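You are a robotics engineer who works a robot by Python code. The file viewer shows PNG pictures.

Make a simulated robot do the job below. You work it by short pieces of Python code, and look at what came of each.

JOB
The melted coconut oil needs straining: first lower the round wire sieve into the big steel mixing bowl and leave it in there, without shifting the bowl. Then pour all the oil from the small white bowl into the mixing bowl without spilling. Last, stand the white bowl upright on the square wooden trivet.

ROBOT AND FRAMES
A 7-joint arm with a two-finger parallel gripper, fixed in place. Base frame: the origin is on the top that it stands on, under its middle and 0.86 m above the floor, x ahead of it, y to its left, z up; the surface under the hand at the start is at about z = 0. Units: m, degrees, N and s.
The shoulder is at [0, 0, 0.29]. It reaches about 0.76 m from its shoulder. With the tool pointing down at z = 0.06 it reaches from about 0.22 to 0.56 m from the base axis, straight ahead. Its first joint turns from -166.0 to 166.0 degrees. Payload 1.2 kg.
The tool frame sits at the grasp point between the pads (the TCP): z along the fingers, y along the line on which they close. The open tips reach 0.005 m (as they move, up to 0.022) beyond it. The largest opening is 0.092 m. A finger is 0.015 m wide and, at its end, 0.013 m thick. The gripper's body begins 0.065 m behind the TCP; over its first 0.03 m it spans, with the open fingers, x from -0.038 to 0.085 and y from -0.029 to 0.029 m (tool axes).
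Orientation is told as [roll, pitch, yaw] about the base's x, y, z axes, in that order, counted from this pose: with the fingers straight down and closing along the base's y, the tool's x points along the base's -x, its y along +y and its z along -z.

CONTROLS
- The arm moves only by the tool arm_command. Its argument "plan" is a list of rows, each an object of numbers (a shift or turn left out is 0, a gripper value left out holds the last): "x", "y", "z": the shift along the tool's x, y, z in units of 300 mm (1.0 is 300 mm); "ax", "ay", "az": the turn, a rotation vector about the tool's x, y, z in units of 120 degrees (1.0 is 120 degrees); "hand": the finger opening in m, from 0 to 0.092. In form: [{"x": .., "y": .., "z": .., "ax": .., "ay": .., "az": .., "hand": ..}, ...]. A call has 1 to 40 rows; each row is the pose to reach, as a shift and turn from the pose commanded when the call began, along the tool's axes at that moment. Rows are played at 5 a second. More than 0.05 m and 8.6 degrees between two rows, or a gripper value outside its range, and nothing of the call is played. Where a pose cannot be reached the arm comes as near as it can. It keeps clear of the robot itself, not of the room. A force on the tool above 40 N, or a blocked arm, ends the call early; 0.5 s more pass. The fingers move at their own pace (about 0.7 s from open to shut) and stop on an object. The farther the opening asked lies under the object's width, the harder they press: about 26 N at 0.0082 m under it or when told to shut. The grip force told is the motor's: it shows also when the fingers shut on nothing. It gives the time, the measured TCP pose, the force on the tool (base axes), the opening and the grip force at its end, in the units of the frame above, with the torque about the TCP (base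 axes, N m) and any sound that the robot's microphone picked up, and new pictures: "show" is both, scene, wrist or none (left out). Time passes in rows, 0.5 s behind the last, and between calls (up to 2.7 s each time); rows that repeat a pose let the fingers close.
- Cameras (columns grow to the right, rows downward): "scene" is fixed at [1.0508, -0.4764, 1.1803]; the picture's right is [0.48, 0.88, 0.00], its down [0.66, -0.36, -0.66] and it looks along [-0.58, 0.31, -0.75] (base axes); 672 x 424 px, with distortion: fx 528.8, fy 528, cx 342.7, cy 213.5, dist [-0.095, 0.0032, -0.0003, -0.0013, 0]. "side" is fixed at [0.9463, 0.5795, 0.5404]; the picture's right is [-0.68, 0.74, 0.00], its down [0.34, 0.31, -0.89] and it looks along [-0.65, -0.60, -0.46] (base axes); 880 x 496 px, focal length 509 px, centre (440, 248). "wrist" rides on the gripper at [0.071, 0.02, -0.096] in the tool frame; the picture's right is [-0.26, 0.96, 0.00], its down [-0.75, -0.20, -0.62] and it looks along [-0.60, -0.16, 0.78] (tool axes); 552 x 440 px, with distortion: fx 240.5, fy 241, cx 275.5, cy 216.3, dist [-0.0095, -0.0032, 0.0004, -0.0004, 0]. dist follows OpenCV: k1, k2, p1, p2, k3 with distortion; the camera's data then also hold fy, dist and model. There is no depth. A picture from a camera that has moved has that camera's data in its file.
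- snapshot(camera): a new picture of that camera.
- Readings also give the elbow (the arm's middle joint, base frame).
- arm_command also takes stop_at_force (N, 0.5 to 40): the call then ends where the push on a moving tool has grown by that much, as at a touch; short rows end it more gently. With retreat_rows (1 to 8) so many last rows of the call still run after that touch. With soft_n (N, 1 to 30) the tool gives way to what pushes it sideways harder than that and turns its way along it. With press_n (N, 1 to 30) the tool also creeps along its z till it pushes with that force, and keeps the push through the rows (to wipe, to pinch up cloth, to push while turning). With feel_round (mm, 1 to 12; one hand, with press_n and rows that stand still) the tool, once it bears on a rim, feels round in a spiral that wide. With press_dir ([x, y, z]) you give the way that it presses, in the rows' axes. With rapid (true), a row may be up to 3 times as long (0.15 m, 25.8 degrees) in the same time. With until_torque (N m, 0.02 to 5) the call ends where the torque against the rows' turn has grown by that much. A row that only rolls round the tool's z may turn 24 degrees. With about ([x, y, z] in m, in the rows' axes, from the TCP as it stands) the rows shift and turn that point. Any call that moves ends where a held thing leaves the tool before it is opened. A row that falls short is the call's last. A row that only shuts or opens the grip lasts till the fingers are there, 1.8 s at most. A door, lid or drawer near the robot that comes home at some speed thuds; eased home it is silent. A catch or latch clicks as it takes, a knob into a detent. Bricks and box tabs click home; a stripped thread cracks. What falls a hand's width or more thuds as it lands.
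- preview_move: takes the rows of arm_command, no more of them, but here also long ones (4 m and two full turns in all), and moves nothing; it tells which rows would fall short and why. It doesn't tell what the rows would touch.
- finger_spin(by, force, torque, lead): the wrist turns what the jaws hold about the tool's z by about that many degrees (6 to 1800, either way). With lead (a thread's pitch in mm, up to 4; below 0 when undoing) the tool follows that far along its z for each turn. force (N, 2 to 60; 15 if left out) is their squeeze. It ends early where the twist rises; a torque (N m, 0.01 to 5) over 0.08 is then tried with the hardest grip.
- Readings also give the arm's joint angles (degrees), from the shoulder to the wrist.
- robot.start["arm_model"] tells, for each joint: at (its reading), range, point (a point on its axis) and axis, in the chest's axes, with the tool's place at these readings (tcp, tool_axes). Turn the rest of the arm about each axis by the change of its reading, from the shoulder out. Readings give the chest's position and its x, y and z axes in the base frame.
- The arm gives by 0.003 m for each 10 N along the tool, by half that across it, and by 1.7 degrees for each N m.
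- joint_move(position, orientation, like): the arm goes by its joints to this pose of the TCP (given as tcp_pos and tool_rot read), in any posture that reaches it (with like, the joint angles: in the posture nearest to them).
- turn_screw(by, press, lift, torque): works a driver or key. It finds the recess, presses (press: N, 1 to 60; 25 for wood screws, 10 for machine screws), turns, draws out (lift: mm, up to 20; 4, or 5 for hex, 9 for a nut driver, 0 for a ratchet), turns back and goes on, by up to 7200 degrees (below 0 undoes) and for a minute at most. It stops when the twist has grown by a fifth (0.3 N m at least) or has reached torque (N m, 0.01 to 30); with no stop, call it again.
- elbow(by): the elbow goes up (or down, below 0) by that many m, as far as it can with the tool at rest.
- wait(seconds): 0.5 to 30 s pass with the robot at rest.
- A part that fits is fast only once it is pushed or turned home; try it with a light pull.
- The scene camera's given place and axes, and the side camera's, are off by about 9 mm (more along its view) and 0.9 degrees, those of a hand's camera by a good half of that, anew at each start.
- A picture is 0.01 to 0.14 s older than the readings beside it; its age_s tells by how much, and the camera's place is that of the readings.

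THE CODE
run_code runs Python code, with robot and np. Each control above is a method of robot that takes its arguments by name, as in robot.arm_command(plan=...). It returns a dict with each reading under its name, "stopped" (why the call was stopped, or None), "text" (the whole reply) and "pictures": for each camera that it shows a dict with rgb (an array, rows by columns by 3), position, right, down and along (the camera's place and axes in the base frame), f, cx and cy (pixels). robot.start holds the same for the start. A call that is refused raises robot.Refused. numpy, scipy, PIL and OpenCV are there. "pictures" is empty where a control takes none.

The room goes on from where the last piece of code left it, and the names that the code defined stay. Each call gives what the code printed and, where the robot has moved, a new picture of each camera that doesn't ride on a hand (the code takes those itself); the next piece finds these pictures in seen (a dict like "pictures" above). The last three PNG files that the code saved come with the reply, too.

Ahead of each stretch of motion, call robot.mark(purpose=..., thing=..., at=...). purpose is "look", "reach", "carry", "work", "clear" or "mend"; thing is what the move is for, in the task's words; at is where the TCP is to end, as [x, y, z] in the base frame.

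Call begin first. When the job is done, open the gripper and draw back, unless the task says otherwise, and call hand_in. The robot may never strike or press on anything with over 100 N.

Request:
begin()

```text
The code runs in /workdir/runs/start0.
clock: 0.0
tcp_pos: [0.2242, 0.1564, 0.4307]
tool_rot: [-0.1, 0.0, 0.0]
contact_force: [0.1, -0.9, -0.5]
moment: [0.01, -0.02, -0.02]
gripper_width: 0.0919
finger_force: 0.1
joint angles: [-35.6, -4.9, -1.5, 91.7, -5.0, 93.2, 39.1]
elbow: [0.0041, 0.0011, 0.5803]
chest position: [0.0001, -0.0002, 0.2911]
chest axes: [[1.0, -0.0002, 0.0], [0.0002, 1.0, 0.0], [0.0, 0.0, 1.0]]
at 0 s; pictures: scene, side
```

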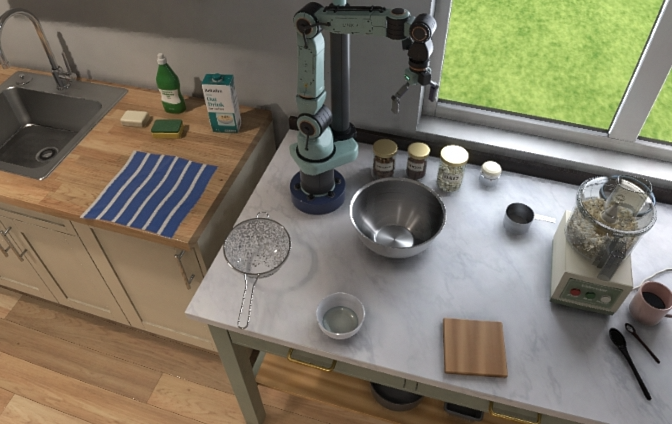

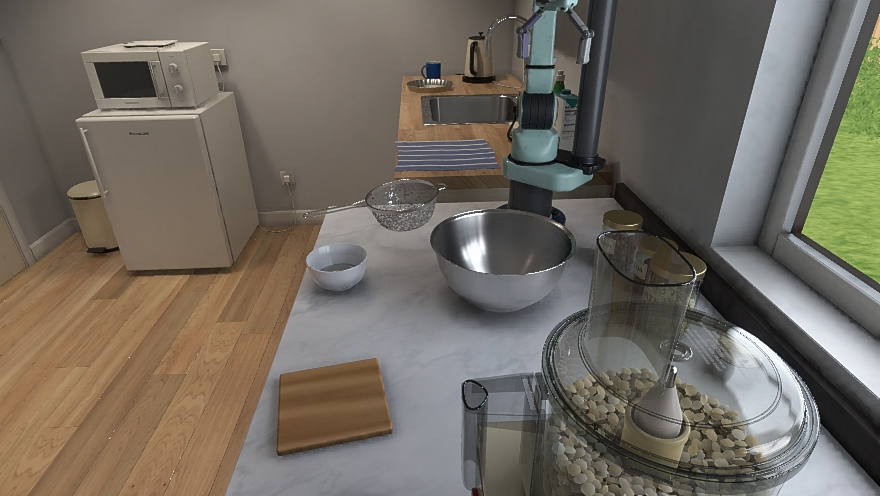

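```python
import numpy as np, cv2
from PIL import Image
s=robot.start
print(s.keys())
print(s['text'])
print(s['arm_model'])
for k,v in s['pictures'].items():
    print(k,{a:(b if a!='rgb' else b.shape) for a,b in v.items()})
def crop(img,box,sc,name):
    im=Image.fromarray(np.asarray(img).astype(np.uint8)).crop(box)
    im=im.resize((im.width*sc,im.height*sc),Image.BICUBIC); im.save(name)
crop(s['pictures']['scene']['rgb'],(200,150,530,390),4,'a.png')
crop(s['pictures']['side']['rgb'],(270,150,600,330),4,'b.png')
w=robot.snapshot(camera='wrist')
print(w.keys())
print({a:(b if a!='rgb' else b.shape) for a,b in w['pictures']['wrist'].items()})
crop(w['pictures']['wrist']['rgb'],(0,0,552,440),2,'c.png')
```

```text
dict_keys(['stopped', 'text', 'clock', 'tcp_pos', 'tool_rot', 'contact_force', 'moment', 'gripper_width', 'finger_force', 'joint angles', 'elbow', 'chest position', 'chest axes', 'pictures', 'arm_model'])
clock: 0.0
tcp_pos: [0.2242, 0.1564, 0.4307]
tool_rot: [-0.1, 0.0, 0.0]
contact_force: [0.1, -0.9, -0.5]
moment: [0.01, -0.02, -0.02]
gripper_width: 0.0919
finger_force: 0.1
joint angles: [-35.6, -4.9, -1.5, 91.7, -5.0, 93.2, 39.1]
elbow: [0.0041, 0.0011, 0.5803]
chest position: [0.0001, -0.0002, 0.2911]
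chest axes: [[1.0, -0.0002, 0.0], [0.0002, 1.0, 0.0], [0.0, 0.0, 1.0]]
{'at': [-35.64, -4.93, -1.51, 91.74, -5.0, 93.24, 39.15], 'range': [[-164.0, 164.0], [-84.0, 118.0], [-147.0, 147.0], [2.0, 147.0], [-84.0, 84.0], [-115.0, 115.0], [-172.0, 172.0]], 'point': [[0.0, 0.0, -0.1], [0.0, 0.0, 0.0], [-0.0061, -0.0044, 0.0867], [0.0045, 0.0022, 0.2915], [0.1817, 0.1223, 0.3335], [0.2235, 0.1563, 0.3365], [0.2236, 0.1561, 0.2665]], 'axis': [[0.0, 0.0, -1.0], [-0.5827, 0.8127, 0.0], [-0.0698, -0.0501, 0.9963], [-0.5611, 0.8277, 0.0023], [0.0447, 0.0331, -0.9985], [-0.631, 0.7758, -0.0026], [0.0009, -0.0026, -1.0]], 'slides': [False, False, False, False, False, False, False], 'tcp': [0.2237, 0.1558, 0.1405], 'tool_axes': [[-1.0, 0.0004, -0.0009], [0.0004, 1.0, -0.0026], [0.0009, -0.0026, -1.0]]}
scene {'position': array([ 1.0508, -0.4764,  1.1803]), 'right': array([0.4755, 0.8797, 0.    ]), 'down': array([ 0.6591, -0.3563, -0.6623]), 'along': array([-0.5826,  0.3149, -0.7492]), 'f': 528.8, 'cx': 342.7, 'cy': 213.5, 'fy': 528.0, 'dist': array([-0.095 ,  0.0032, -0.0003, -0.0013,  0.    ]), 'model': 'radial', 'age_s': 0.083, 'rgb': (424, 672, 3)}
wrist {'position': array([0.1533, 0.1739, 0.5278]), 'right': array([ 0.2632,  0.9647, -0.0034]), 'down': array([ 0.7534, -0.2034,  0.6254]), 'along': array([ 0.6026, -0.1672, -0.7803]), 'f': 240.5, 'cx': 275.5, 'cy': 216.3, 'fy': 241.0, 'dist': array([-0.0095, -0.0032,  0.0004, -0.0004,  0.    ]), 'model': 'radial', 'age_s': 0.034, 'rgb': (440, 552, 3)}
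side {'position': array([0.9463, 0.5795, 0.5404]), 'right': array([-0.6764,  0.7365,  0.    ]), 'down': array([ 0.3401,  0.3123, -0.887 ]), 'along': array([-0.6533, -0.6   , -0.4617]), 'f': 508.9, 'cx': 440.0, 'cy': 248.0, 'age_s': 0.058, 'rgb': (496, 880, 3)}
dict_keys(['stopped', 'text', 'taken', 'pictures'])
{'position': array([0.1533, 0.1739, 0.5278]), 'right': array([ 0.2632,  0.9647, -0.0034]), 'down': array([ 0.7534, -0.2034,  0.6254]), 'along': array([ 0.6026, -0.1672, -0.7803]), 'f': 240.5, 'cx': 275.5, 'cy': 216.3, 'fy': 241.0, 'dist': array([-0.0095, -0.0032,  0.0004, -0.0004,  0.    ]), 'model': 'radial', 'age_s': 0.034, 'rgb': (440, 552, 3)}
at 0 s; pictures: a.png, b.png, c.png
```

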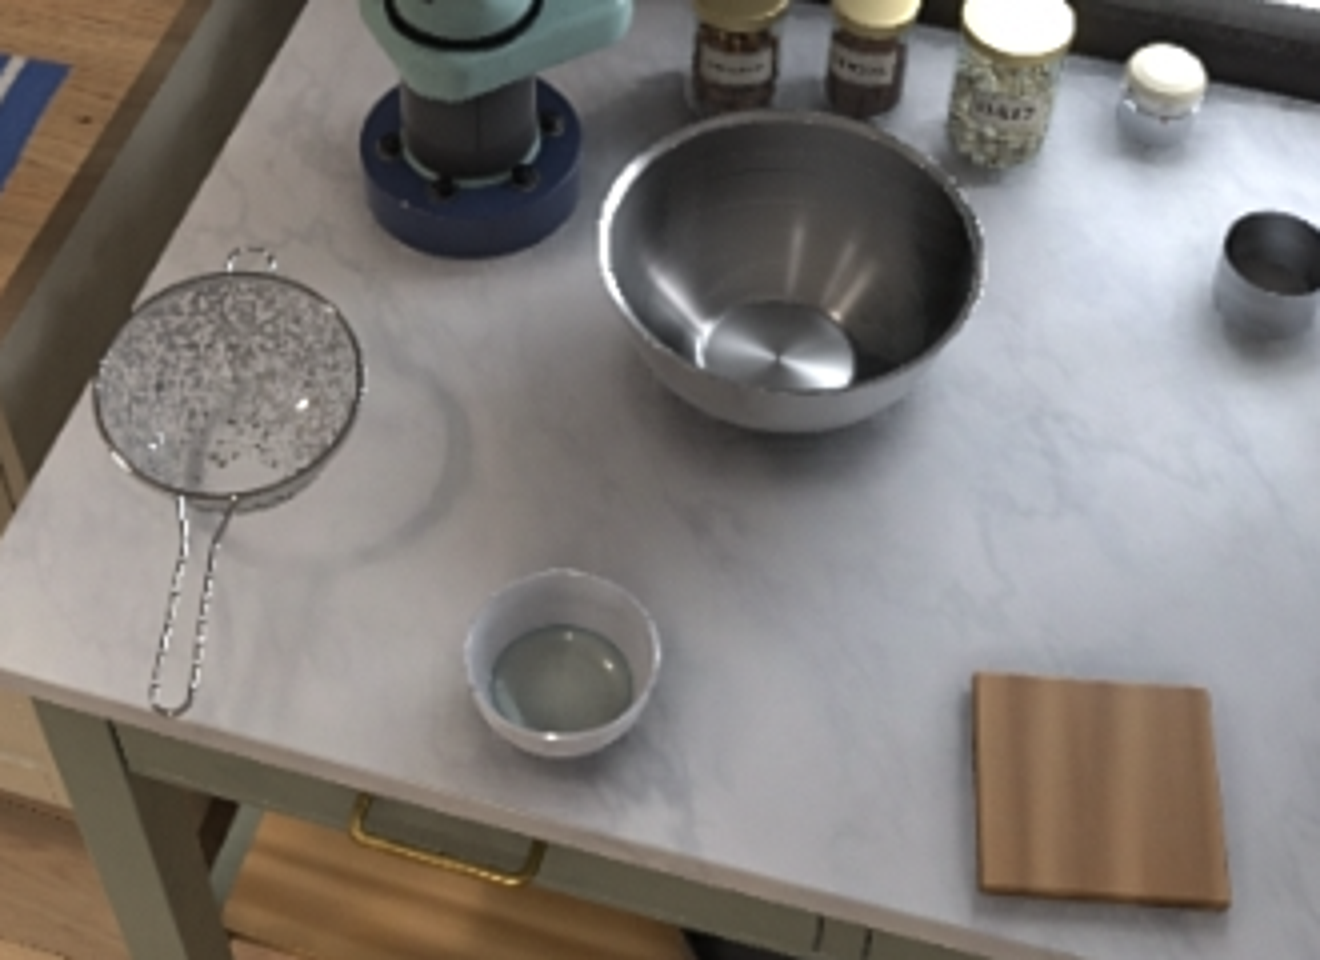

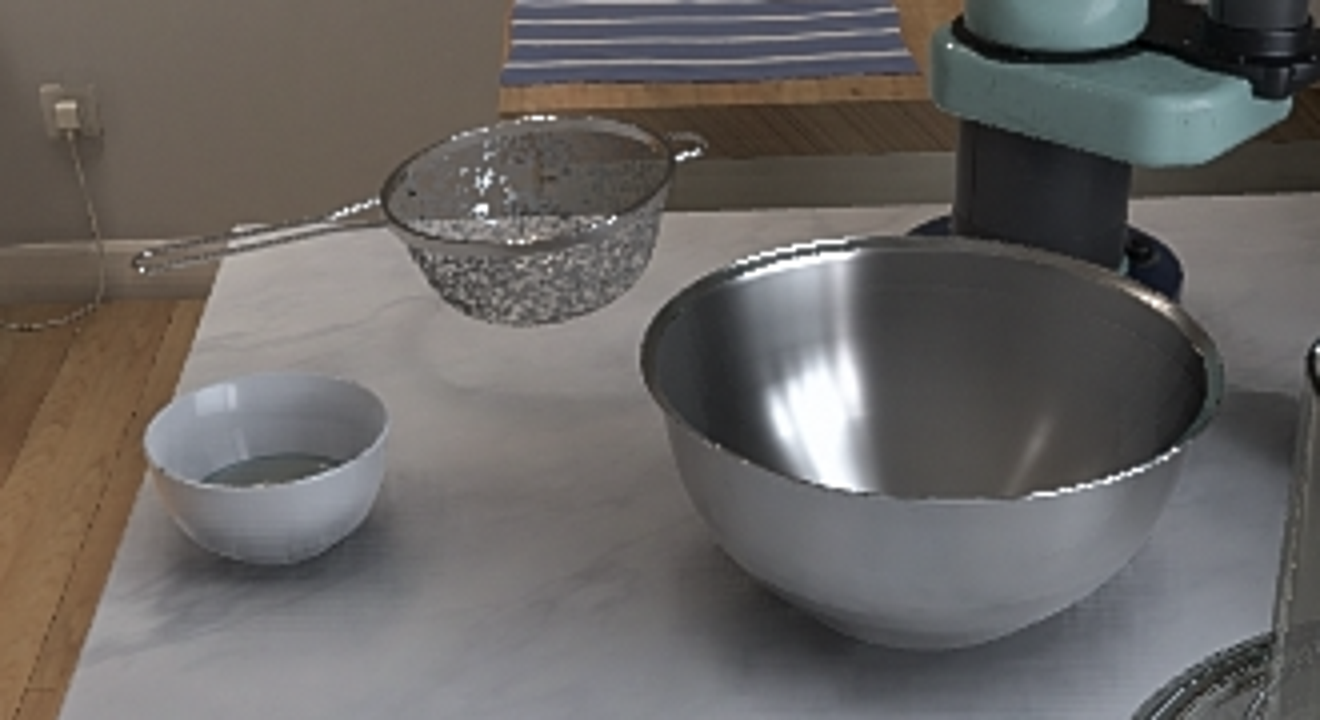

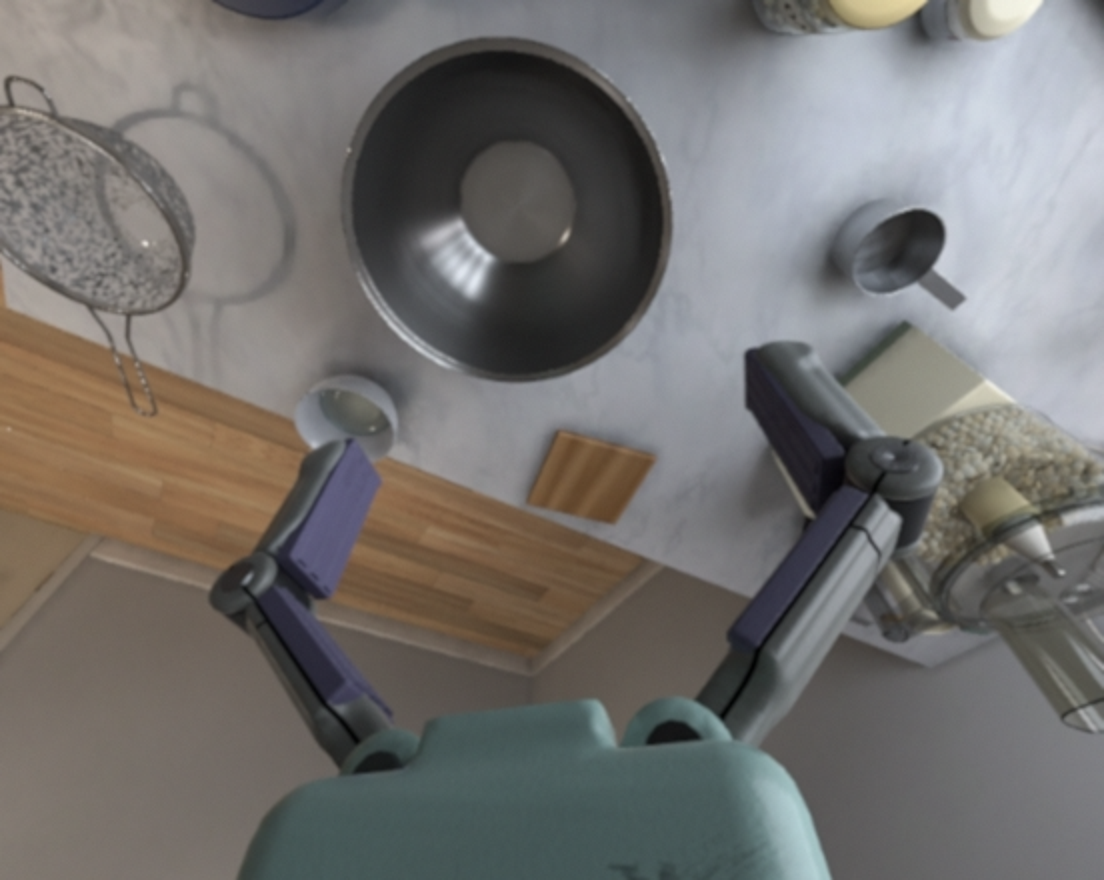

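```python
from scipy.spatial.transform import Rotation as Rot
from scipy.optimize import least_squares
P0=s['pictures']
def camM(c): return np.array([c['right'],c['down'],c['along']],float)
def K(c): return np.array([[c['f'],0,c['cx']],[0,c.get('fy',c['f']),c['cy']],[0,0,1.]])
def D(c): return np.array(c.get('dist',np.zeros(5)),float)
def proj(c,P):
    P=np.atleast_2d(P).astype(float); q=(P-c['position'])@camM(c).T
    uv,_=cv2.projectPoints(q.reshape(-1,1,3),np.zeros(3),np.zeros(3),K(c),D(c)); return uv.reshape(-1,2)
def ray(c,uv):
    uv=np.atleast_2d(uv).astype(float)
    n=cv2.undistortPoints(uv.reshape(-1,1,2),K(c),D(c)).reshape(-1,2)
    d=np.c_[n,np.ones(len(n))]@camM(c); return d/np.linalg.norm(d,axis=1)[:,None]
def onz(c,uv,z):
    d=ray(c,uv); t=(z-c['position'][2])/d[:,2]; return c['position']+d*t[:,None]
def tri(obs):
    A=np.zeros((3,3));b=np.zeros(3)
    for c,uv in obs:
        d=ray(c,uv)[0];M=np.eye(3)-np.outer(d,d);A+=M;b+=M@c['position']
    p=np.linalg.solve(A,b)
    return p,[np.round(proj(c,p)[0]-uv,1) for c,uv in obs]
def gcrop(img,box,sc,name,pts=None,step=10):
    im=Image.fromarray(np.asarray(img).astype(np.uint8)).crop(box)
    a=np.array(im.resize((im.width*sc,im.height*sc),Image.BICUBIC))
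    a=np.ascontiguousarray(a)
    for u in range((box[0]//step+1)*step,box[2],step):
        x=int((u-box[0]+.5)*sc); cv2.line(a,(x,0),(x,8),(255,255,0),1); cv2.putText(a,str(u),(x-12,20),0,.38,(255,255,0),1)
    for v in range((box[1]//step+1)*step,box[3],step):
        y=int((v-box[1]+.5)*sc); cv2.line(a,(0,y),(8,y),(255,255,0),1); cv2.putText(a,str(v),(10,y+4),0,.38,(255,255,0),1)
    if pts is not None:
        for u,v in pts:
            if np.isfinite(u) and abs(u)<1e4 and abs(v)<1e4: cv2.circle(a,(int((u-box[0]+.5)*sc),int((v-box[1]+.5)*sc)),1,(255,0,0),-1)
    Image.fromarray(a).save(name)
def un(p,box,sc): return np.array(p,float)/sc-0.5+np.array(box[:2])
sc0,sd0,wr0=P0['scene'],P0['side'],P0['wrist']
A=lambda p:un(p,(200,150),4); B=lambda p:un(p,(270,150),4); C=lambda p:un(p,(0,0),2)
print('handle tip',tri([(sc0,A((170,714))),(sd0,B((135,265))),(wr0,C((148,415)))]))
print('ear tip',tri([(sc0,A((254,248))),(sd0,B((706,145))),(wr0,C((22,78)))]))
print('bowl bottom',tri([(sc0,A((778,357))),(wr0,C((518,201)))]))
print('trivet',onz(sc0,A([(976,673),(1208,688),(1229,906),(981,890)]),0.012))
print(onz(sd0,[(279,374),(376,358),(392,428),(277,451)],0.012))
print(onz(wr0,C([(559,432),(655,455),(616,523),(528,503)]),0.012))
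gcrop(sc0['rgb'],(210,200,380,350),7,'a.png')
gcrop(sd0['rgb'],(295,165,460,300),7,'b.png')
gcrop(wr0['rgb'],(0,20,220,250),5,'c.png')
```

```text
handle tip (array([ 0.36609914, -0.3935406 ,  0.05416525]), [array([-3.9, -5. ]), array([-2.2,  2.3]), array([4.7, 1.1])])
ear tip (array([ 0.06983092, -0.20795755,  0.09071326]), [array([-2.9, -5.4]), array([-0.8,  3.3]), array([7.9, 6.8])])
bowl bottom (array([ 0.26879355,  0.10929314, -0.02363387]), [array([-2.2, -0.2]), array([2.9, 1.2])])
trivet [[ 0.57339905  0.07139204  0.012     ]
 [ 0.65415333  0.19434575  0.012     ]
 [ 0.77617582  0.11149121  0.012     ]
 [ 0.69559538 -0.01103389  0.012     ]]
[[ 0.67089744 -0.00657632  0.012     ]
 [ 0.54623888  0.07399183  0.012     ]
 [ 0.62657168  0.19858036  0.012     ]
 [ 0.75128419  0.11861419  0.012     ]]
[[ 0.55142961  0.07337689  0.012     ]
 [ 0.6274651   0.19477707  0.012     ]
 [ 0.75656354  0.11453774  0.012     ]
 [ 0.67497747 -0.00893683  0.012     ]]
at 0 s; pictures: a.png, b.png, c.png
```

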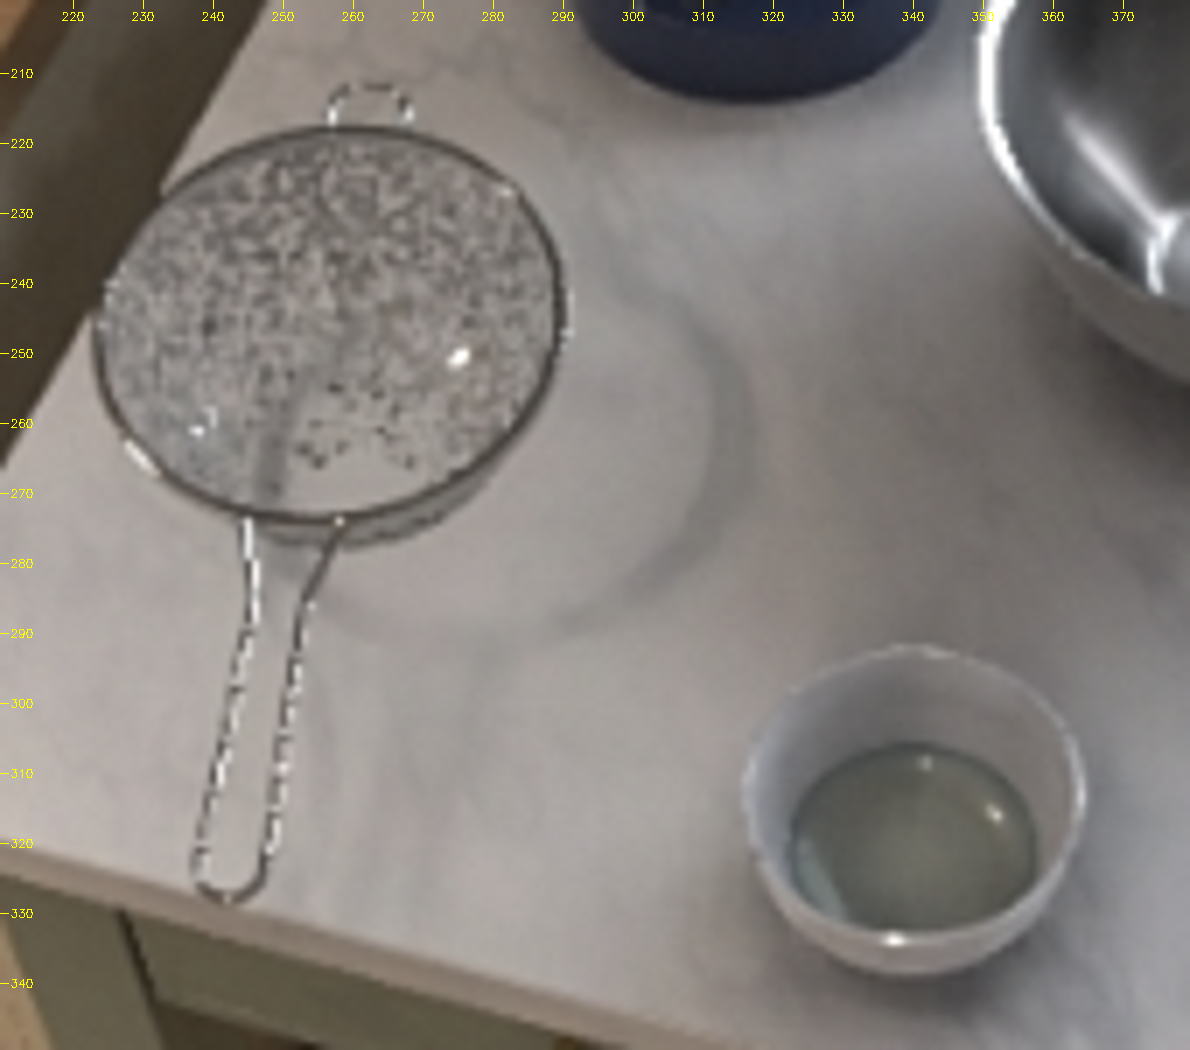

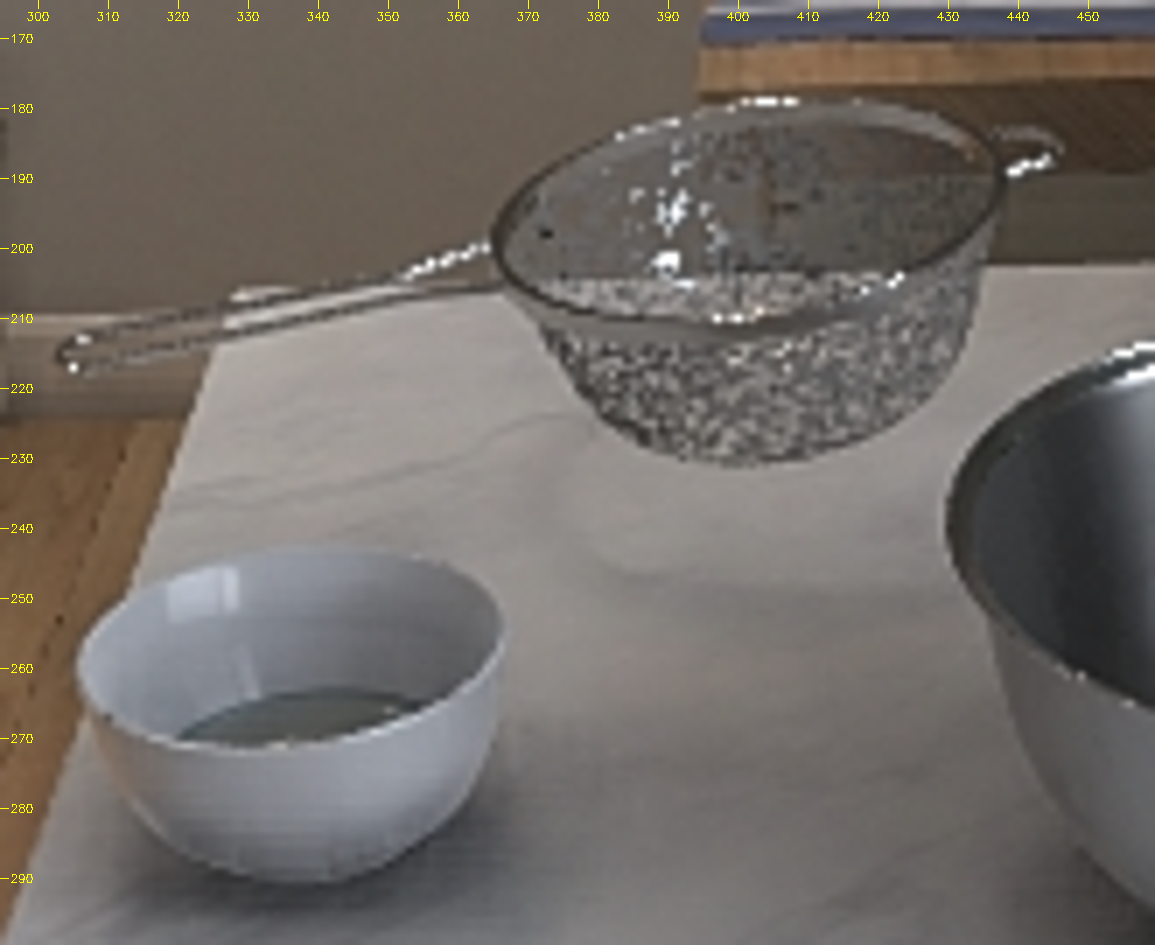

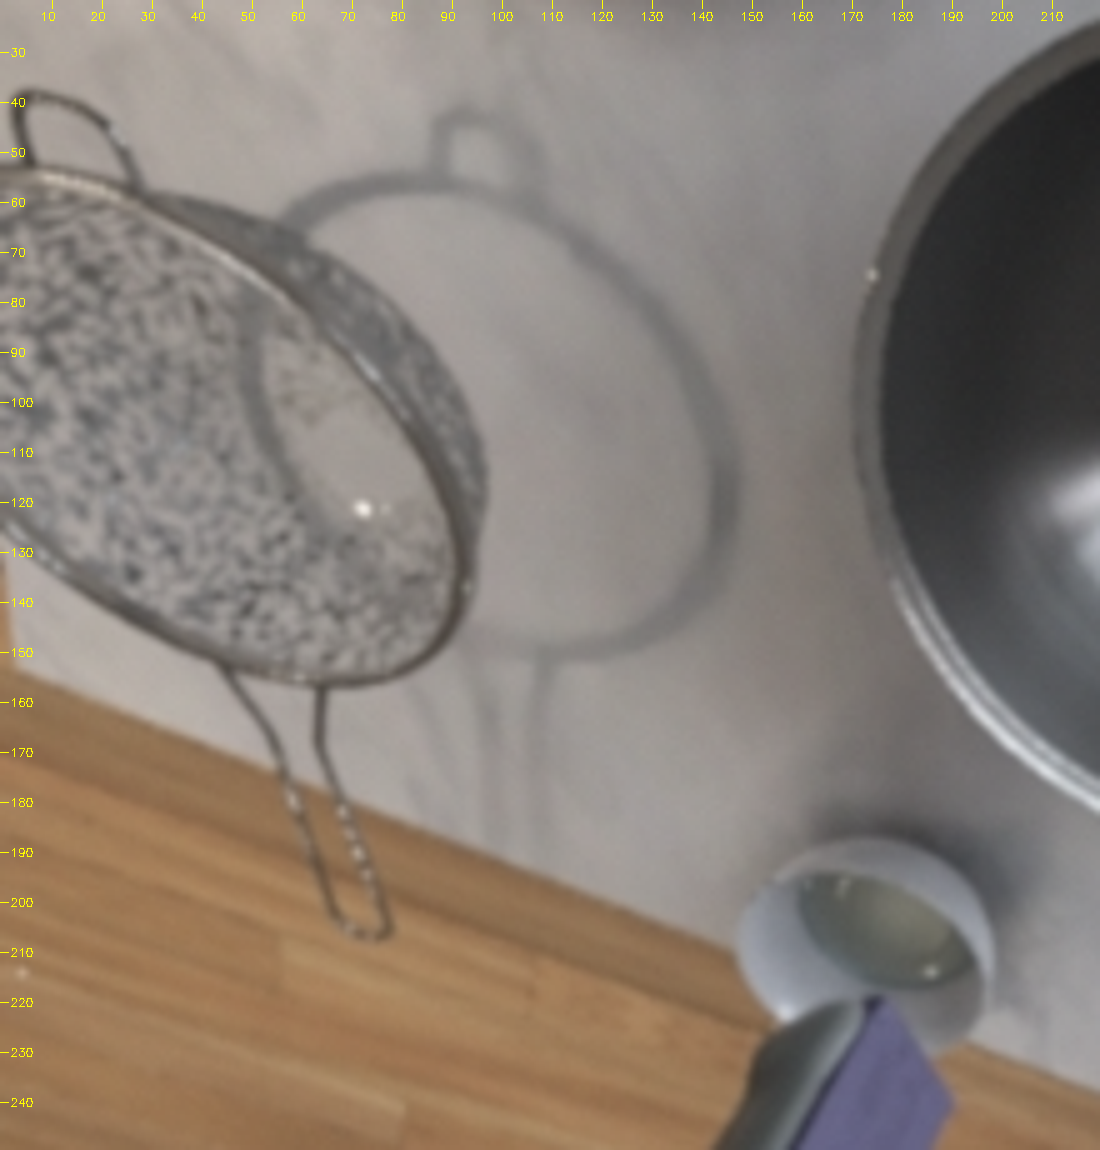

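```python
gcrop(sc0['rgb'],(280,40,460,225),6,'a.png')
gcrop(sd0['rgb'],(490,0,620,100),8,'b.png')
gcrop(sd0['rgb'],(220,340,420,496),6,'c.png')
```

```text
at 0 s; pictures: a.png, b.png, c.png
```

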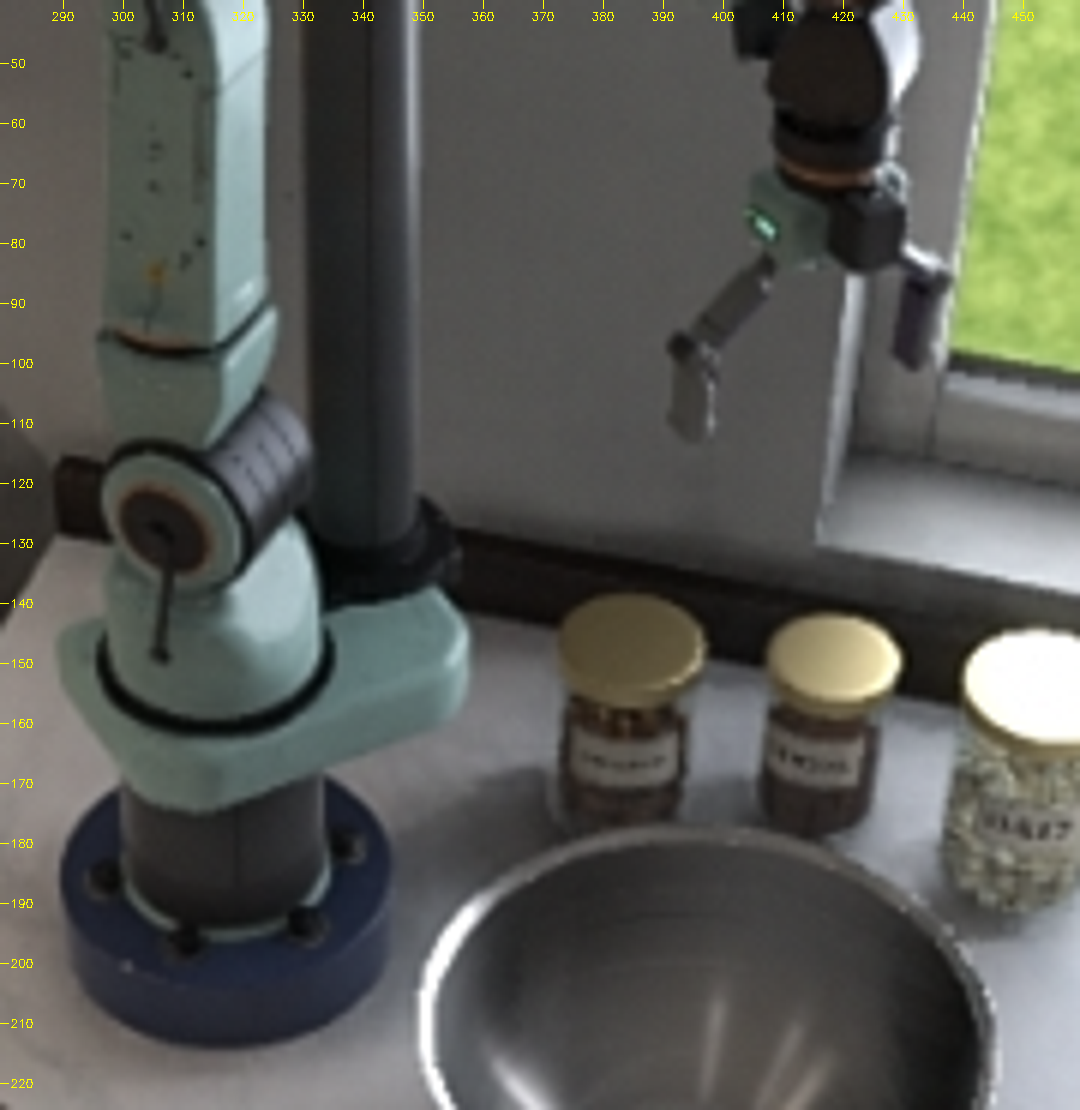

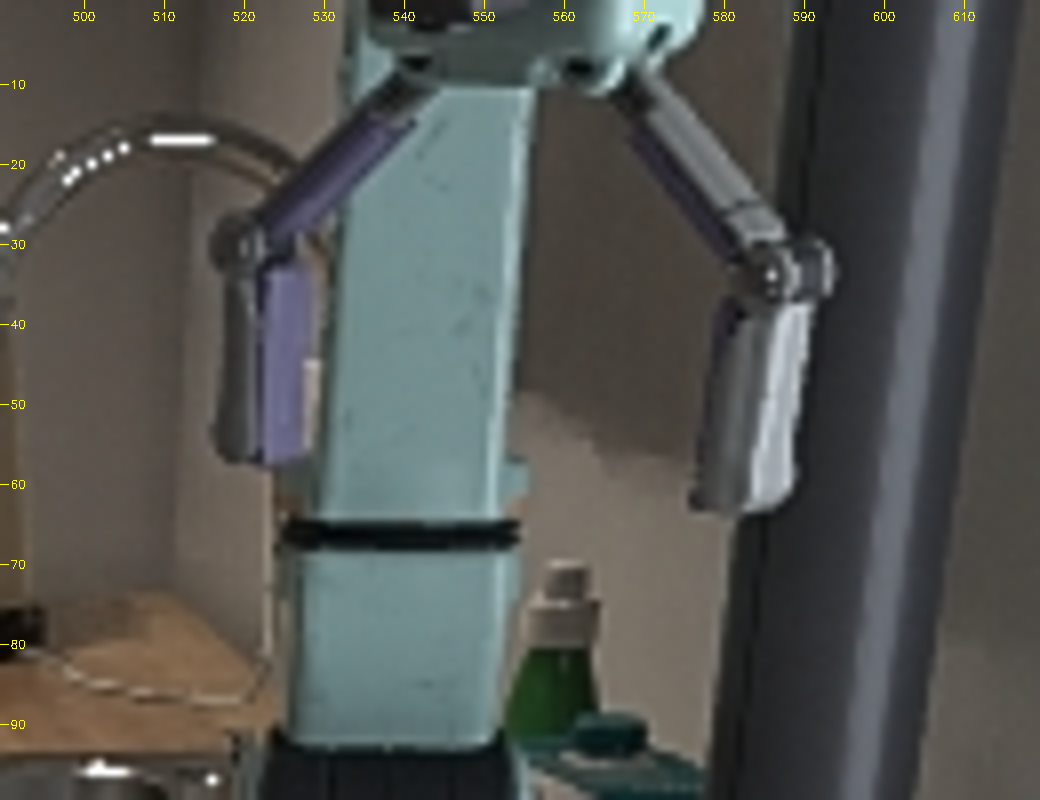

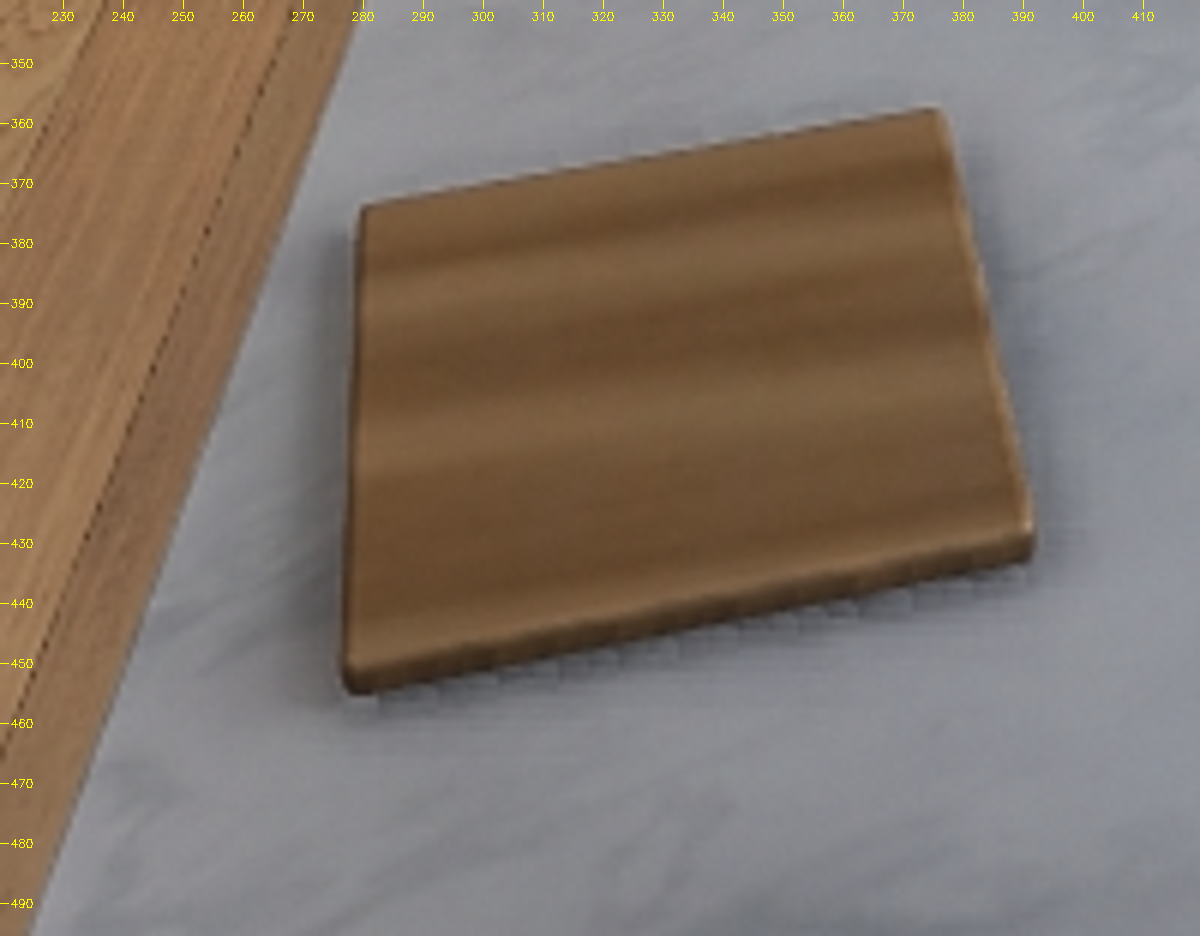

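```python
S7=lambda p:un(p,(210,200),7); D7=lambda p:un(p,(295,165),7); W5=lambda p:un(p,(0,20),5); S6=lambda p:un(p,(280,40),6); D8=lambda p:un(p,(490,0),8); D6=lambda p:un(p,(220,340),6)
R0=np.diag([-1.,1,-1])
def Rtool(rpy): return Rot.from_euler('xyz',rpy,degrees=True).as_matrix()@R0
def rpy_of(R): return Rot.from_matrix(R@R0).as_euler('xyz',degrees=True)
def corr(c,x):
    M=camM(c); M2=Rot.from_rotvec(x[3:6]).as_matrix()@M
    d=dict(c); d['position']=c['position']+x[:3]@M; d['right'],d['down'],d['along']=M2; return d
views={'sc0':('scene',sc0),'sd0':('side',sd0),'wr0':('wrist',wr0)}
circ={
'big':{'sc0':A([(604,240),(612,195),(635,158),(690,126),(780,116),(870,132),(945,180),(980,255),(962,322),(905,368),(810,394),(740,388),(680,360),(630,312)]),
 'sd0':B([(648,360),(680,305),(750,267),(830,247),(920,243),(1020,252),(1120,283),(1190,328),(1215,385),(1180,450),(1100,485),(1030,497),(930,498),(830,489),(715,446),(665,400)]),
 'wr0':C([(500,44),(600,78),(655,155),(667,220),(640,305),(580,361),(510,377),(430,352),(365,285),(347,200),(365,120),(420,65)])},
'white':{'sc0':S7([(745,795),(765,725),(830,668),(915,649),(1000,672),(1060,725),(1082,795),(1055,870),(985,922),(895,940),(820,918),(765,865)]),
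 'sd0':D7([(82,665),(112,614),(190,570),(320,549),(420,562),(483,594),(502,630),(470,685),(380,728),(290,745),(200,745),(110,718)]),
 'wr0':W5([(742,940),(762,897),(810,872),(870,876),(930,903),(975,950),(988,1000),(973,1036),(785,1012),(754,975)])},
'sieve':{'sc0':S7([(97,340),(115,265),(165,195),(260,142),(350,128),(440,148),(510,192),(550,250),(563,320),(540,395),(480,462),(400,508),(320,521),(230,510),(150,465),(110,405)]),
 'sd0':D7([(497,245),(520,195),(580,155),(670,122),(770,102),(870,103),(950,122),(1000,170),(975,225),(900,278),(820,308),(730,320),(620,318),(540,295)]),
 'wr0':W5([(30,178),(140,200),(250,270),(340,345),(410,430),(455,520),(463,590),(430,652),(340,682),(230,662),(130,615),(50,562)])},
'btop':{'sc0':S6([(62,880),(80,825),(110,795),(75,930),(128,967),(220,985),(310,965),(370,920),(392,865),(375,815),(335,780)]),'sd0':B([(910,232),(945,218),(1140,228),(1172,250),(1184,275)])},
'bbot':{'sc0':S6([(80,985),(130,1028),(220,1047),(300,1030),(360,990)])},
'ring':{'sc0':S6([(102,660),(125,700),(170,722),(220,728),(280,712),(318,680),(328,650)]),'sd0':B([(957,28),(985,47),(1050,57),(1110,52),(1145,38)])}}
pts={'htip':{'sc0':S7((227,899)),'sd0':D7((60,356)),'wr0':W5((370,938))},
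'hL':{'sc0':S7((248,516)),'sd0':D7((495,245)),'wr0':W5((220,661))},
'hR':{'sc0':S7((341,520)),'sd0':D7((522,286)),'wr0':W5((322,682))},
'ear':{'sc0':S7((373,86)),'sd0':D7((1058,147)),'wr0':W5((62,97))},
't0':{'sc0':A((975,673)),'sd0':D6((942,107)),'wr0':C((559,432))},
't1':{'sc0':A((1209,688)),'sd0':D6((1034,527)),'wr0':C((655,456))},
't2':{'sc0':A((1229,903)),'sd0':D6((345,668)),'wr0':C((616,523))},
't3':{'sc0':A((981,887)),'sd0':D6((361,207)),'wr0':C((528,503))}}
T0=np.array(s['tcp_pos'])
known=[('sd0',T0+[0,-.046,-.005],D8((283,461)),1),('sd0',T0+[.0075,.046,-.005],D8((692,508)),1),('sc0',T0+[0,.046,-.005],S6((908,363)),1),('sc0',T0+[0,-.055,-.005],S6((692,440)),1.5),
('wr0',T0+[-.0075,-.046,-.005],C((350,440)),4),('wr0',T0+[.0075,-.046,-.005],C((381,480)),4),('wr0',T0+[-.0075,.046,-.005],C((746,352)),4),('wr0',T0+[.0075,.046,-.005],C((746,405)),4)]
edge={'sc0':np.r_[S7([(0,838),(500,957)]),A([(700,838),(1100,933)])],'sd0':np.r_[D6([(354,22),(30,930)]),D7([(150,545),(215,355)])],'wr0':np.r_[W5([(15,668),(730,955)]),C([(660,565)])]}
def cpts(c,r,tilt=(0,0),n=240):
    a=np.linspace(0,2*np.pi,n,endpoint=False); q=np.c_[np.cos(a),np.sin(a),0*a]*r
    return np.array(c)+Rot.from_rotvec([tilt[0],tilt[1],0]).apply(q)
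def polyd(uv,poly):
    a=poly;b=np.roll(poly,-1,0);e=b-a
    w=uv[:,None]-a[None];t=np.clip((w*e).sum(2)/((e*e).sum(1)+1e-12),0,1)
    d=np.linalg.norm(w-t[...,None]*e,axis=2);i=d.argmin(1);k=np.arange(len(uv))
    return (w[k,i,0]*e[i,1]-w[k,i,1]*e[i,0])/np.linalg.norm(e[i],axis=1)
par={'scene':np.zeros(6),'side':np.zeros(6),'wrist':np.zeros(6),'big':[.25,.11,.11,.12],'white':[.48,-.19,.06,.058],'sieve':[.15,-.26,.08,.08,0,0],'base':[.03,.075],'ring':[.17,.05],'edge':[.5,.6],'tz':[.01],
'htip':[.366,-.39,.055],'hL':[.22,-.32,.07],'hR':[.24,-.29,.07],'ear':[.07,-.2,.09],'t0':[.55,.07],'t1':[.63,.19],'t2':[.76,.11],'t3':[.68,-.01]}
def pack(p): return np.concatenate([np.array(v,float) for v in p.values()])
def unpack(x,p):
    o={};i=0
    for k,v in p.items(): o[k]=x[i:i+len(v)];i+=len(v)
    return o
def resid(x,verbose=False):
    p=unpack(x,par);r={}
    cams={k:corr(c,p[n]) for k,(n,c) in views.items()}
    for n,f in (('scene',1),('side',1),('wrist',.55)): r['pr'+n]=p[n]/(f*np.array([.005,.005,.008,.01,.01,.01]))
    geo={'big':cpts(p['big'][:3],p['big'][3]),'white':cpts(p['white'][:3],p['white'][3]),'sieve':cpts(p['sieve'][:3],p['sieve'][3],p['sieve'][4:]),
     'btop':cpts([0,0,p['base'][0]],p['base'][1]),'bbot':cpts([0,0,0],p['base'][1]),'ring':cpts([0,0,p['ring'][0]],p['ring'][1])}
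    for k,o in circ.items():
        for v,uv in o.items(): r[k+v]=polyd(uv,proj(cams[v],geo[k]))/.7
    for k,o in pts.items():
        P=p[k] if len(p[k])==3 else np.r_[p[k],p['tz']]
        for v,uv in o.items(): r[k+v]=(proj(cams[v],P)[0]-uv)/.7
    for i,(v,P,uv,sg) in enumerate(known): r['kn%d'%i]=(proj(cams[v],P)[0]-uv)/sg
    for v,uv in edge.items():
        q=onz(cams[v],uv,0); r['edge'+v]=(q[:,0]*np.cos(p['edge'][1])-q[:,1]*np.sin(p['edge'][1])-p['edge'][0])/.003
    r['tz']=(p['tz']-.01)/.002
    if verbose:
        for k,v in r.items(): print(k,np.round(v,1))
    return np.concatenate(list(r.values()))
sol=least_squares(resid,pack(par),x_scale=.01,loss='soft_l1')
fit=unpack(sol.x,par);resid(sol.x,True)
sd=unpack(np.sqrt(np.diag(np.linalg.inv(sol.jac.T@sol.jac))),par)
for k in fit: print(k,np.round(fit[k],4),np.round(sd[k],4))
```

```text
prscene [-0.6 -0.4  1.4 -1.   0.  -0.1]
prside [ 0.4  0.5 -0.   0.9 -0.2 -1.3]
prwrist [ 1.1 -1.3  2.  -0.5 -1.1 -0.1]
bigsc0 [ 0.7 -0.7 -2.2 -1.5  0.8  0.2 -0.5 -0.8 -0.8  0.1 -0.8 -1.4 -0.1  1.2]
bigsd0 [-0.2  0.4  0.1 -0.5 -0.1 -0.4  0.1  0.1  0.8 -1.2 -0.7  0.   1.  -0.3
  0.1  1. ]
bigwr0 [ 1.3 -0.7 -0.1 -0.2  1.9  1.   0.   0.1 -1.7  0.6 -0.9  0.7]
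whitesc0 [-0.4 -0.7 -0.7 -0.7 -0.1 -0.2 -0.4  0.1  0.6 -0.3 -0.6 -0.4]
whitesd0 [ 0.3  0.2 -0.2  0.2  0.7  0.6 -0.1 -0.3  0.3  0.4  0.2 -0.3]
whitewr0 [-0.1  0.3 -0.2  0.3  0.7  0.7 -0.1 -1.   1.5  1. ]
sievesc0 [ 0.1  0.2 -0.4 -0.2 -0.2  0.4  0.2 -0.2 -0.6 -0.5  0.1 -0.4  0.  -0.2
 -0.3  0.1]
sievesd0 [-0.1 -0.5 -0.2 -0.  -0.3  0.1  0.3  0.4  0.8 -0.1 -0.6  0.1  0.5  0.7]
sievewr0 [ 0.1 -1.9  0.3  0.2  0.2 -0.1 -0.2  0.2  0.   0.2  0.5  0.1]
btopsc0 [ 0.2  0.7  0.8 -1.2 -0.1  0.5  0.8  0.7 -0.1 -0.2 -0.1]
btopsd0 [ 0.3  0.9 -0.6 -0.4 -1. ]
bbotsc0 [-0.8 -0.9 -0.3  0.5  0.9]
ringsc0 [-0.1 -0.   0.  -0.3  0.   0.2  0. ]
ringsd0 [-0.4 -0.6 -0.2  0.6  1.1]
htipsc0 [-0.4 -0.3]
htipsd0 [-0.1  0. ]
htipwr0 [0.4 0. ]
hLsc0 [-0.4  0.1]
hLsd0 [ 0.1 -0.5]
hLwr0 [ 0.4 -0.1]
hRsc0 [ 0.7 -0. ]
hRsd0 [-1.1 -0.2]
hRwr0 [-0.1 -0.7]
earsc0 [-0.1  0.1]
earsd0 [ 0.1 -0.1]
earwr0 [ 0. -0.]
t0sc0 [ 0.  -0.5]
t0sd0 [-0.2  0.3]
t0wr0 [-0.3 -0.1]
t1sc0 [-1.3 -0.4]
t1sd0 [-0.1  0.1]
t1wr0 [1.  1.1]
t2sc0 [0.4 0.2]
t2sd0 [ 0.3 -0.1]
t2wr0 [-0.5  0.4]
t3sc0 [ 0.3 -0. ]
t3sd0 [0.2 0.1]
t3wr0 [-0.7  0.3]
kn0 [ 0.8 -0.2]
kn1 [-0.3 -0.2]
kn2 [-1.4 -0.3]
kn3 [-0.8 -0.7]
kn4 [ 1.1 -0.4]
kn5 [ 0.7 -0.2]
kn6 [-0.9 -0.2]
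kn7 [-0.7  0. ]
edgesc0 [ 1.7 -0.9 -3.1 -5. ]
edgesd0 [ 0.4 -0.  -0.2  0.2]
edgewr0 [-0.4  1.4  2.5]
tz [-1.3]
scene [-0.0031 -0.0022  0.0116 -0.0105  0.0002 -0.0013] [0.0049 0.0045 0.0053 0.0031 0.0032 0.0036]
side [ 0.0019  0.0023 -0.0004  0.0093 -0.0023 -0.0132] [0.0032 0.0029 0.0037 0.0028 0.0027 0.0034]
wrist [ 0.0031 -0.0035  0.0087 -0.0027 -0.0061 -0.0006] [0.0015 0.0011 0.0016 0.0033 0.004  0.0028]
big [0.265  0.1112 0.1194 0.1269] [0.0013 0.0011 0.0013 0.0006]
white [ 0.4387 -0.1571  0.0579  0.058 ] [0.0018 0.0018 0.0016 0.0004]
sieve [ 0.1604 -0.2595  0.077   0.0879  0.0431  0.1074] [0.0016 0.0015 0.0017 0.0005 0.0077 0.0083]
base [0.0429 0.0836] [0.0019 0.0008]
ring [0.1862 0.0533] [0.0016 0.0011]
edge [0.4975 0.7865] [0.0024 0.0052]
tz [0.0075] [0.0019]
htip [ 0.3608 -0.3837  0.0521] [0.0022 0.0025 0.0023]
hL [ 0.2245 -0.3199  0.0671] [0.002  0.0022 0.0023]
hR [ 0.2423 -0.2883  0.0659] [0.0021 0.0022 0.0023]
ear [ 0.066  -0.2008  0.0858] [0.0018 0.0017 0.0022]
t0 [0.5499 0.0805] [0.0023 0.0022]
t1 [0.6309 0.2026] [0.0027 0.0023]
t2 [0.7541 0.1211] [0.0028 0.0027]
t3 [ 0.6727 -0.0015] [0.0026 0.0027]
at 0 s; pictures: none, as the robot has not moved
```

```python
edge['sc0']=S7([(0,838),(500,957)])
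sol=least_squares(resid,sol.x,x_scale=.01,loss='soft_l1');fit=unpack(sol.x,par)
for k in fit: print(k,np.round(fit[k],4))
cams={k:corr(c,fit[n]) for k,(n,c) in views.items()}
from scipy.spatial import ConvexHull
def rev(prof,c,Rm=np.eye(3),n=72):
    a=np.linspace(0,2*np.pi,n,endpoint=False)
    q=np.concatenate([np.c_[r*np.cos(a),r*np.sin(a),0*a+z] for r,z in prof]); return q@Rm.T+c
def tang(cam,uv,c,Rm,zs):
    # upper bound on radius at each level, from silhouette rays
    o=(cam['position']-c)@Rm; d=ray(cam,uv)@Rm
    out=[]
    for z in zs:
        t=(z-o[2])/d[:,2]; q=o+d*t[:,None]; out.append(np.hypot(q[:,0],q[:,1]).min())
    return np.round(out,4)
from scipy.interpolate import splprep,splev
def dens(uv):
    t,u=splprep(np.array(uv).T,s=0.3,k=min(3,len(uv)-1)); return np.array(splev(np.linspace(0,1,200),t)).T
Rs=Rot.from_rotvec([*fit['sieve'][4:],0]).as_matrix(); cs=fit['sieve'][:3]
zs=-np.array([.01,.02,.03,.04,.05,.06,.065,.07,.075,.08])
print(zs)
print(tang(cams['sd0'],dens(D7([(522,300),(545,345),(580,398),(630,438),(690,460),(750,466),(820,456),(890,428),(945,380),(975,320),(990,240)])),cs,Rs,zs))
print(tang(cams['wr0'],dens(W5([(180,195),(300,237),(400,315),(460,395),(487,480),(478,560)])),cs,Rs,zs))
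print(tang(cams['sc0'],dens(S7([(280,540),(340,547),(400,535),(460,505),(500,455)])),cs,Rs,zs))
zs=np.array([0,.005,.01,.02,.03,.04,.05,.06,.07,.08,.09,.1,.11]);print(zs)
cb=np.r_[fit['big'][:2],0]
print(tang(cams['sd0'],dens(B([(665,425),(690,500),(735,565),(800,612),(860,638),(930,650),(1000,638),(1070,602),(1130,555),(1170,500),(1192,445)])),cb,np.eye(3),zs))
print(tang(cams['sc0'],dens(A([(625,330),(665,385),(720,420),(790,433),(860,420),(915,385)])),cb,np.eye(3),zs))
q=onz(cams['wr0'],C([(461,200),(518,141),(576,200),(520,262)]),.003);print(q,np.linalg.norm(q[:,:2]-cb[:2],axis=1))
zs=np.array([0,.005,.01,.015,.02,.025,.03,.035,.04,.045,.05,.055]);print(zs)
cw=np.r_[fit['white'][:2],0]
print(tang(cams['sd0'],dens(D7([(80,680),(92,735),(120,790),(165,840),(225,872),(300,884),(370,870),(430,825),(475,765),(497,705),(505,640)])),cw,np.eye(3),zs))
oil={'sc0':S7([(790,850),(815,785),(870,750),(930,742),(995,770),(1035,835),(1028,885),(815,905)]),'sd0':D7([(178,738),(240,706),(320,689),(380,693),(425,706)])}
so=least_squares(lambda x:np.concatenate([polyd(uv,proj(cams[v],cpts([*cw[:2],x[0]],x[1]))) for v,uv in oil.items()]),[.025,.045],x_scale=.01);print('oil',so.x,np.round(so.fun,1))
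gcrop(sd0['rgb'],(420,195,590,325),7,'a.png')
gcrop(sd0['rgb'],(295,232,380,300),14,'b.png')
gcrop(sd0['rgb'],(355,170,455,240),12,'c.png')
```

```text
scene [-0.0024 -0.0034  0.0144 -0.0101  0.0006 -0.0009]
side [ 0.0021  0.0008  0.0011  0.0099 -0.0021 -0.0146]
wrist [ 0.0031 -0.0037  0.0088 -0.0015 -0.0056 -0.0007]
big [0.2651 0.1109 0.1203 0.1265]
white [ 0.4384 -0.1567  0.0593  0.0578]
sieve [ 0.1606 -0.2588  0.078   0.0877  0.0427  0.1063]
base [0.0434 0.0833]
ring [0.1865 0.0533]
edge [0.4984 0.7907]
tz [0.0091]
htip [ 0.3607 -0.3828  0.0536]
hL [ 0.2247 -0.3191  0.0682]
hR [ 0.2424 -0.2876  0.067 ]
ear [ 0.0665 -0.2003  0.0866]
t0 [0.5495 0.0802]
t1 [0.6304 0.202 ]
t2 [0.7533 0.1205]
t3 [ 0.672  -0.0017]
[-0.01  -0.02  -0.03  -0.04  -0.05  -0.06  -0.065 -0.07  -0.075 -0.08 ]
[0.0846 0.081  0.0793 0.0766 0.0724 0.0662 0.062  0.0566 0.0496 0.0407]
[0.088  0.0835 0.0799 0.0757 0.0714 0.0651 0.0614 0.0575 0.0534 0.0494]
[0.0862 0.0818 0.0775 0.0735 0.0698 0.0654 0.0626 0.0598 0.057  0.0542]
[0.    0.005 0.01  0.02  0.03  0.04  0.05  0.06  0.07  0.08  0.09  0.1
 0.11 ]
[0.0569 0.0634 0.0693 0.0795 0.0885 0.0963 0.103  0.1086 0.113  0.1163
 0.1185 0.12   0.1238]
[0.067  0.0709 0.0747 0.0824 0.0901 0.0978 0.1054 0.111  0.115  0.1184
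 0.1219 0.1258 0.1301]
[[0.24545993 0.05960032 0.003     ]
 [0.21191437 0.12943483 0.003     ]
 [0.27521129 0.16960453 0.003     ]
 [0.31929669 0.09761343 0.003     ]] [0.05495567 0.05627123 0.05953442 0.05585035]
[0.    0.005 0.01  0.015 0.02  0.025 0.03  0.035 0.04  0.045 0.05  0.055]
[0.0304 0.0361 0.0407 0.0444 0.0475 0.0501 0.0523 0.0541 0.0557 0.0569
 0.0578 0.0583]
oil [0.02022193 0.04335407] [-0.3 -0.4 -0.4 -0.6 -0.2 -0.1  0.2  0.8  0.2  0.4  0.1  0.2  0.1]
at 0 s; pictures: a.png, b.png, c.png
```

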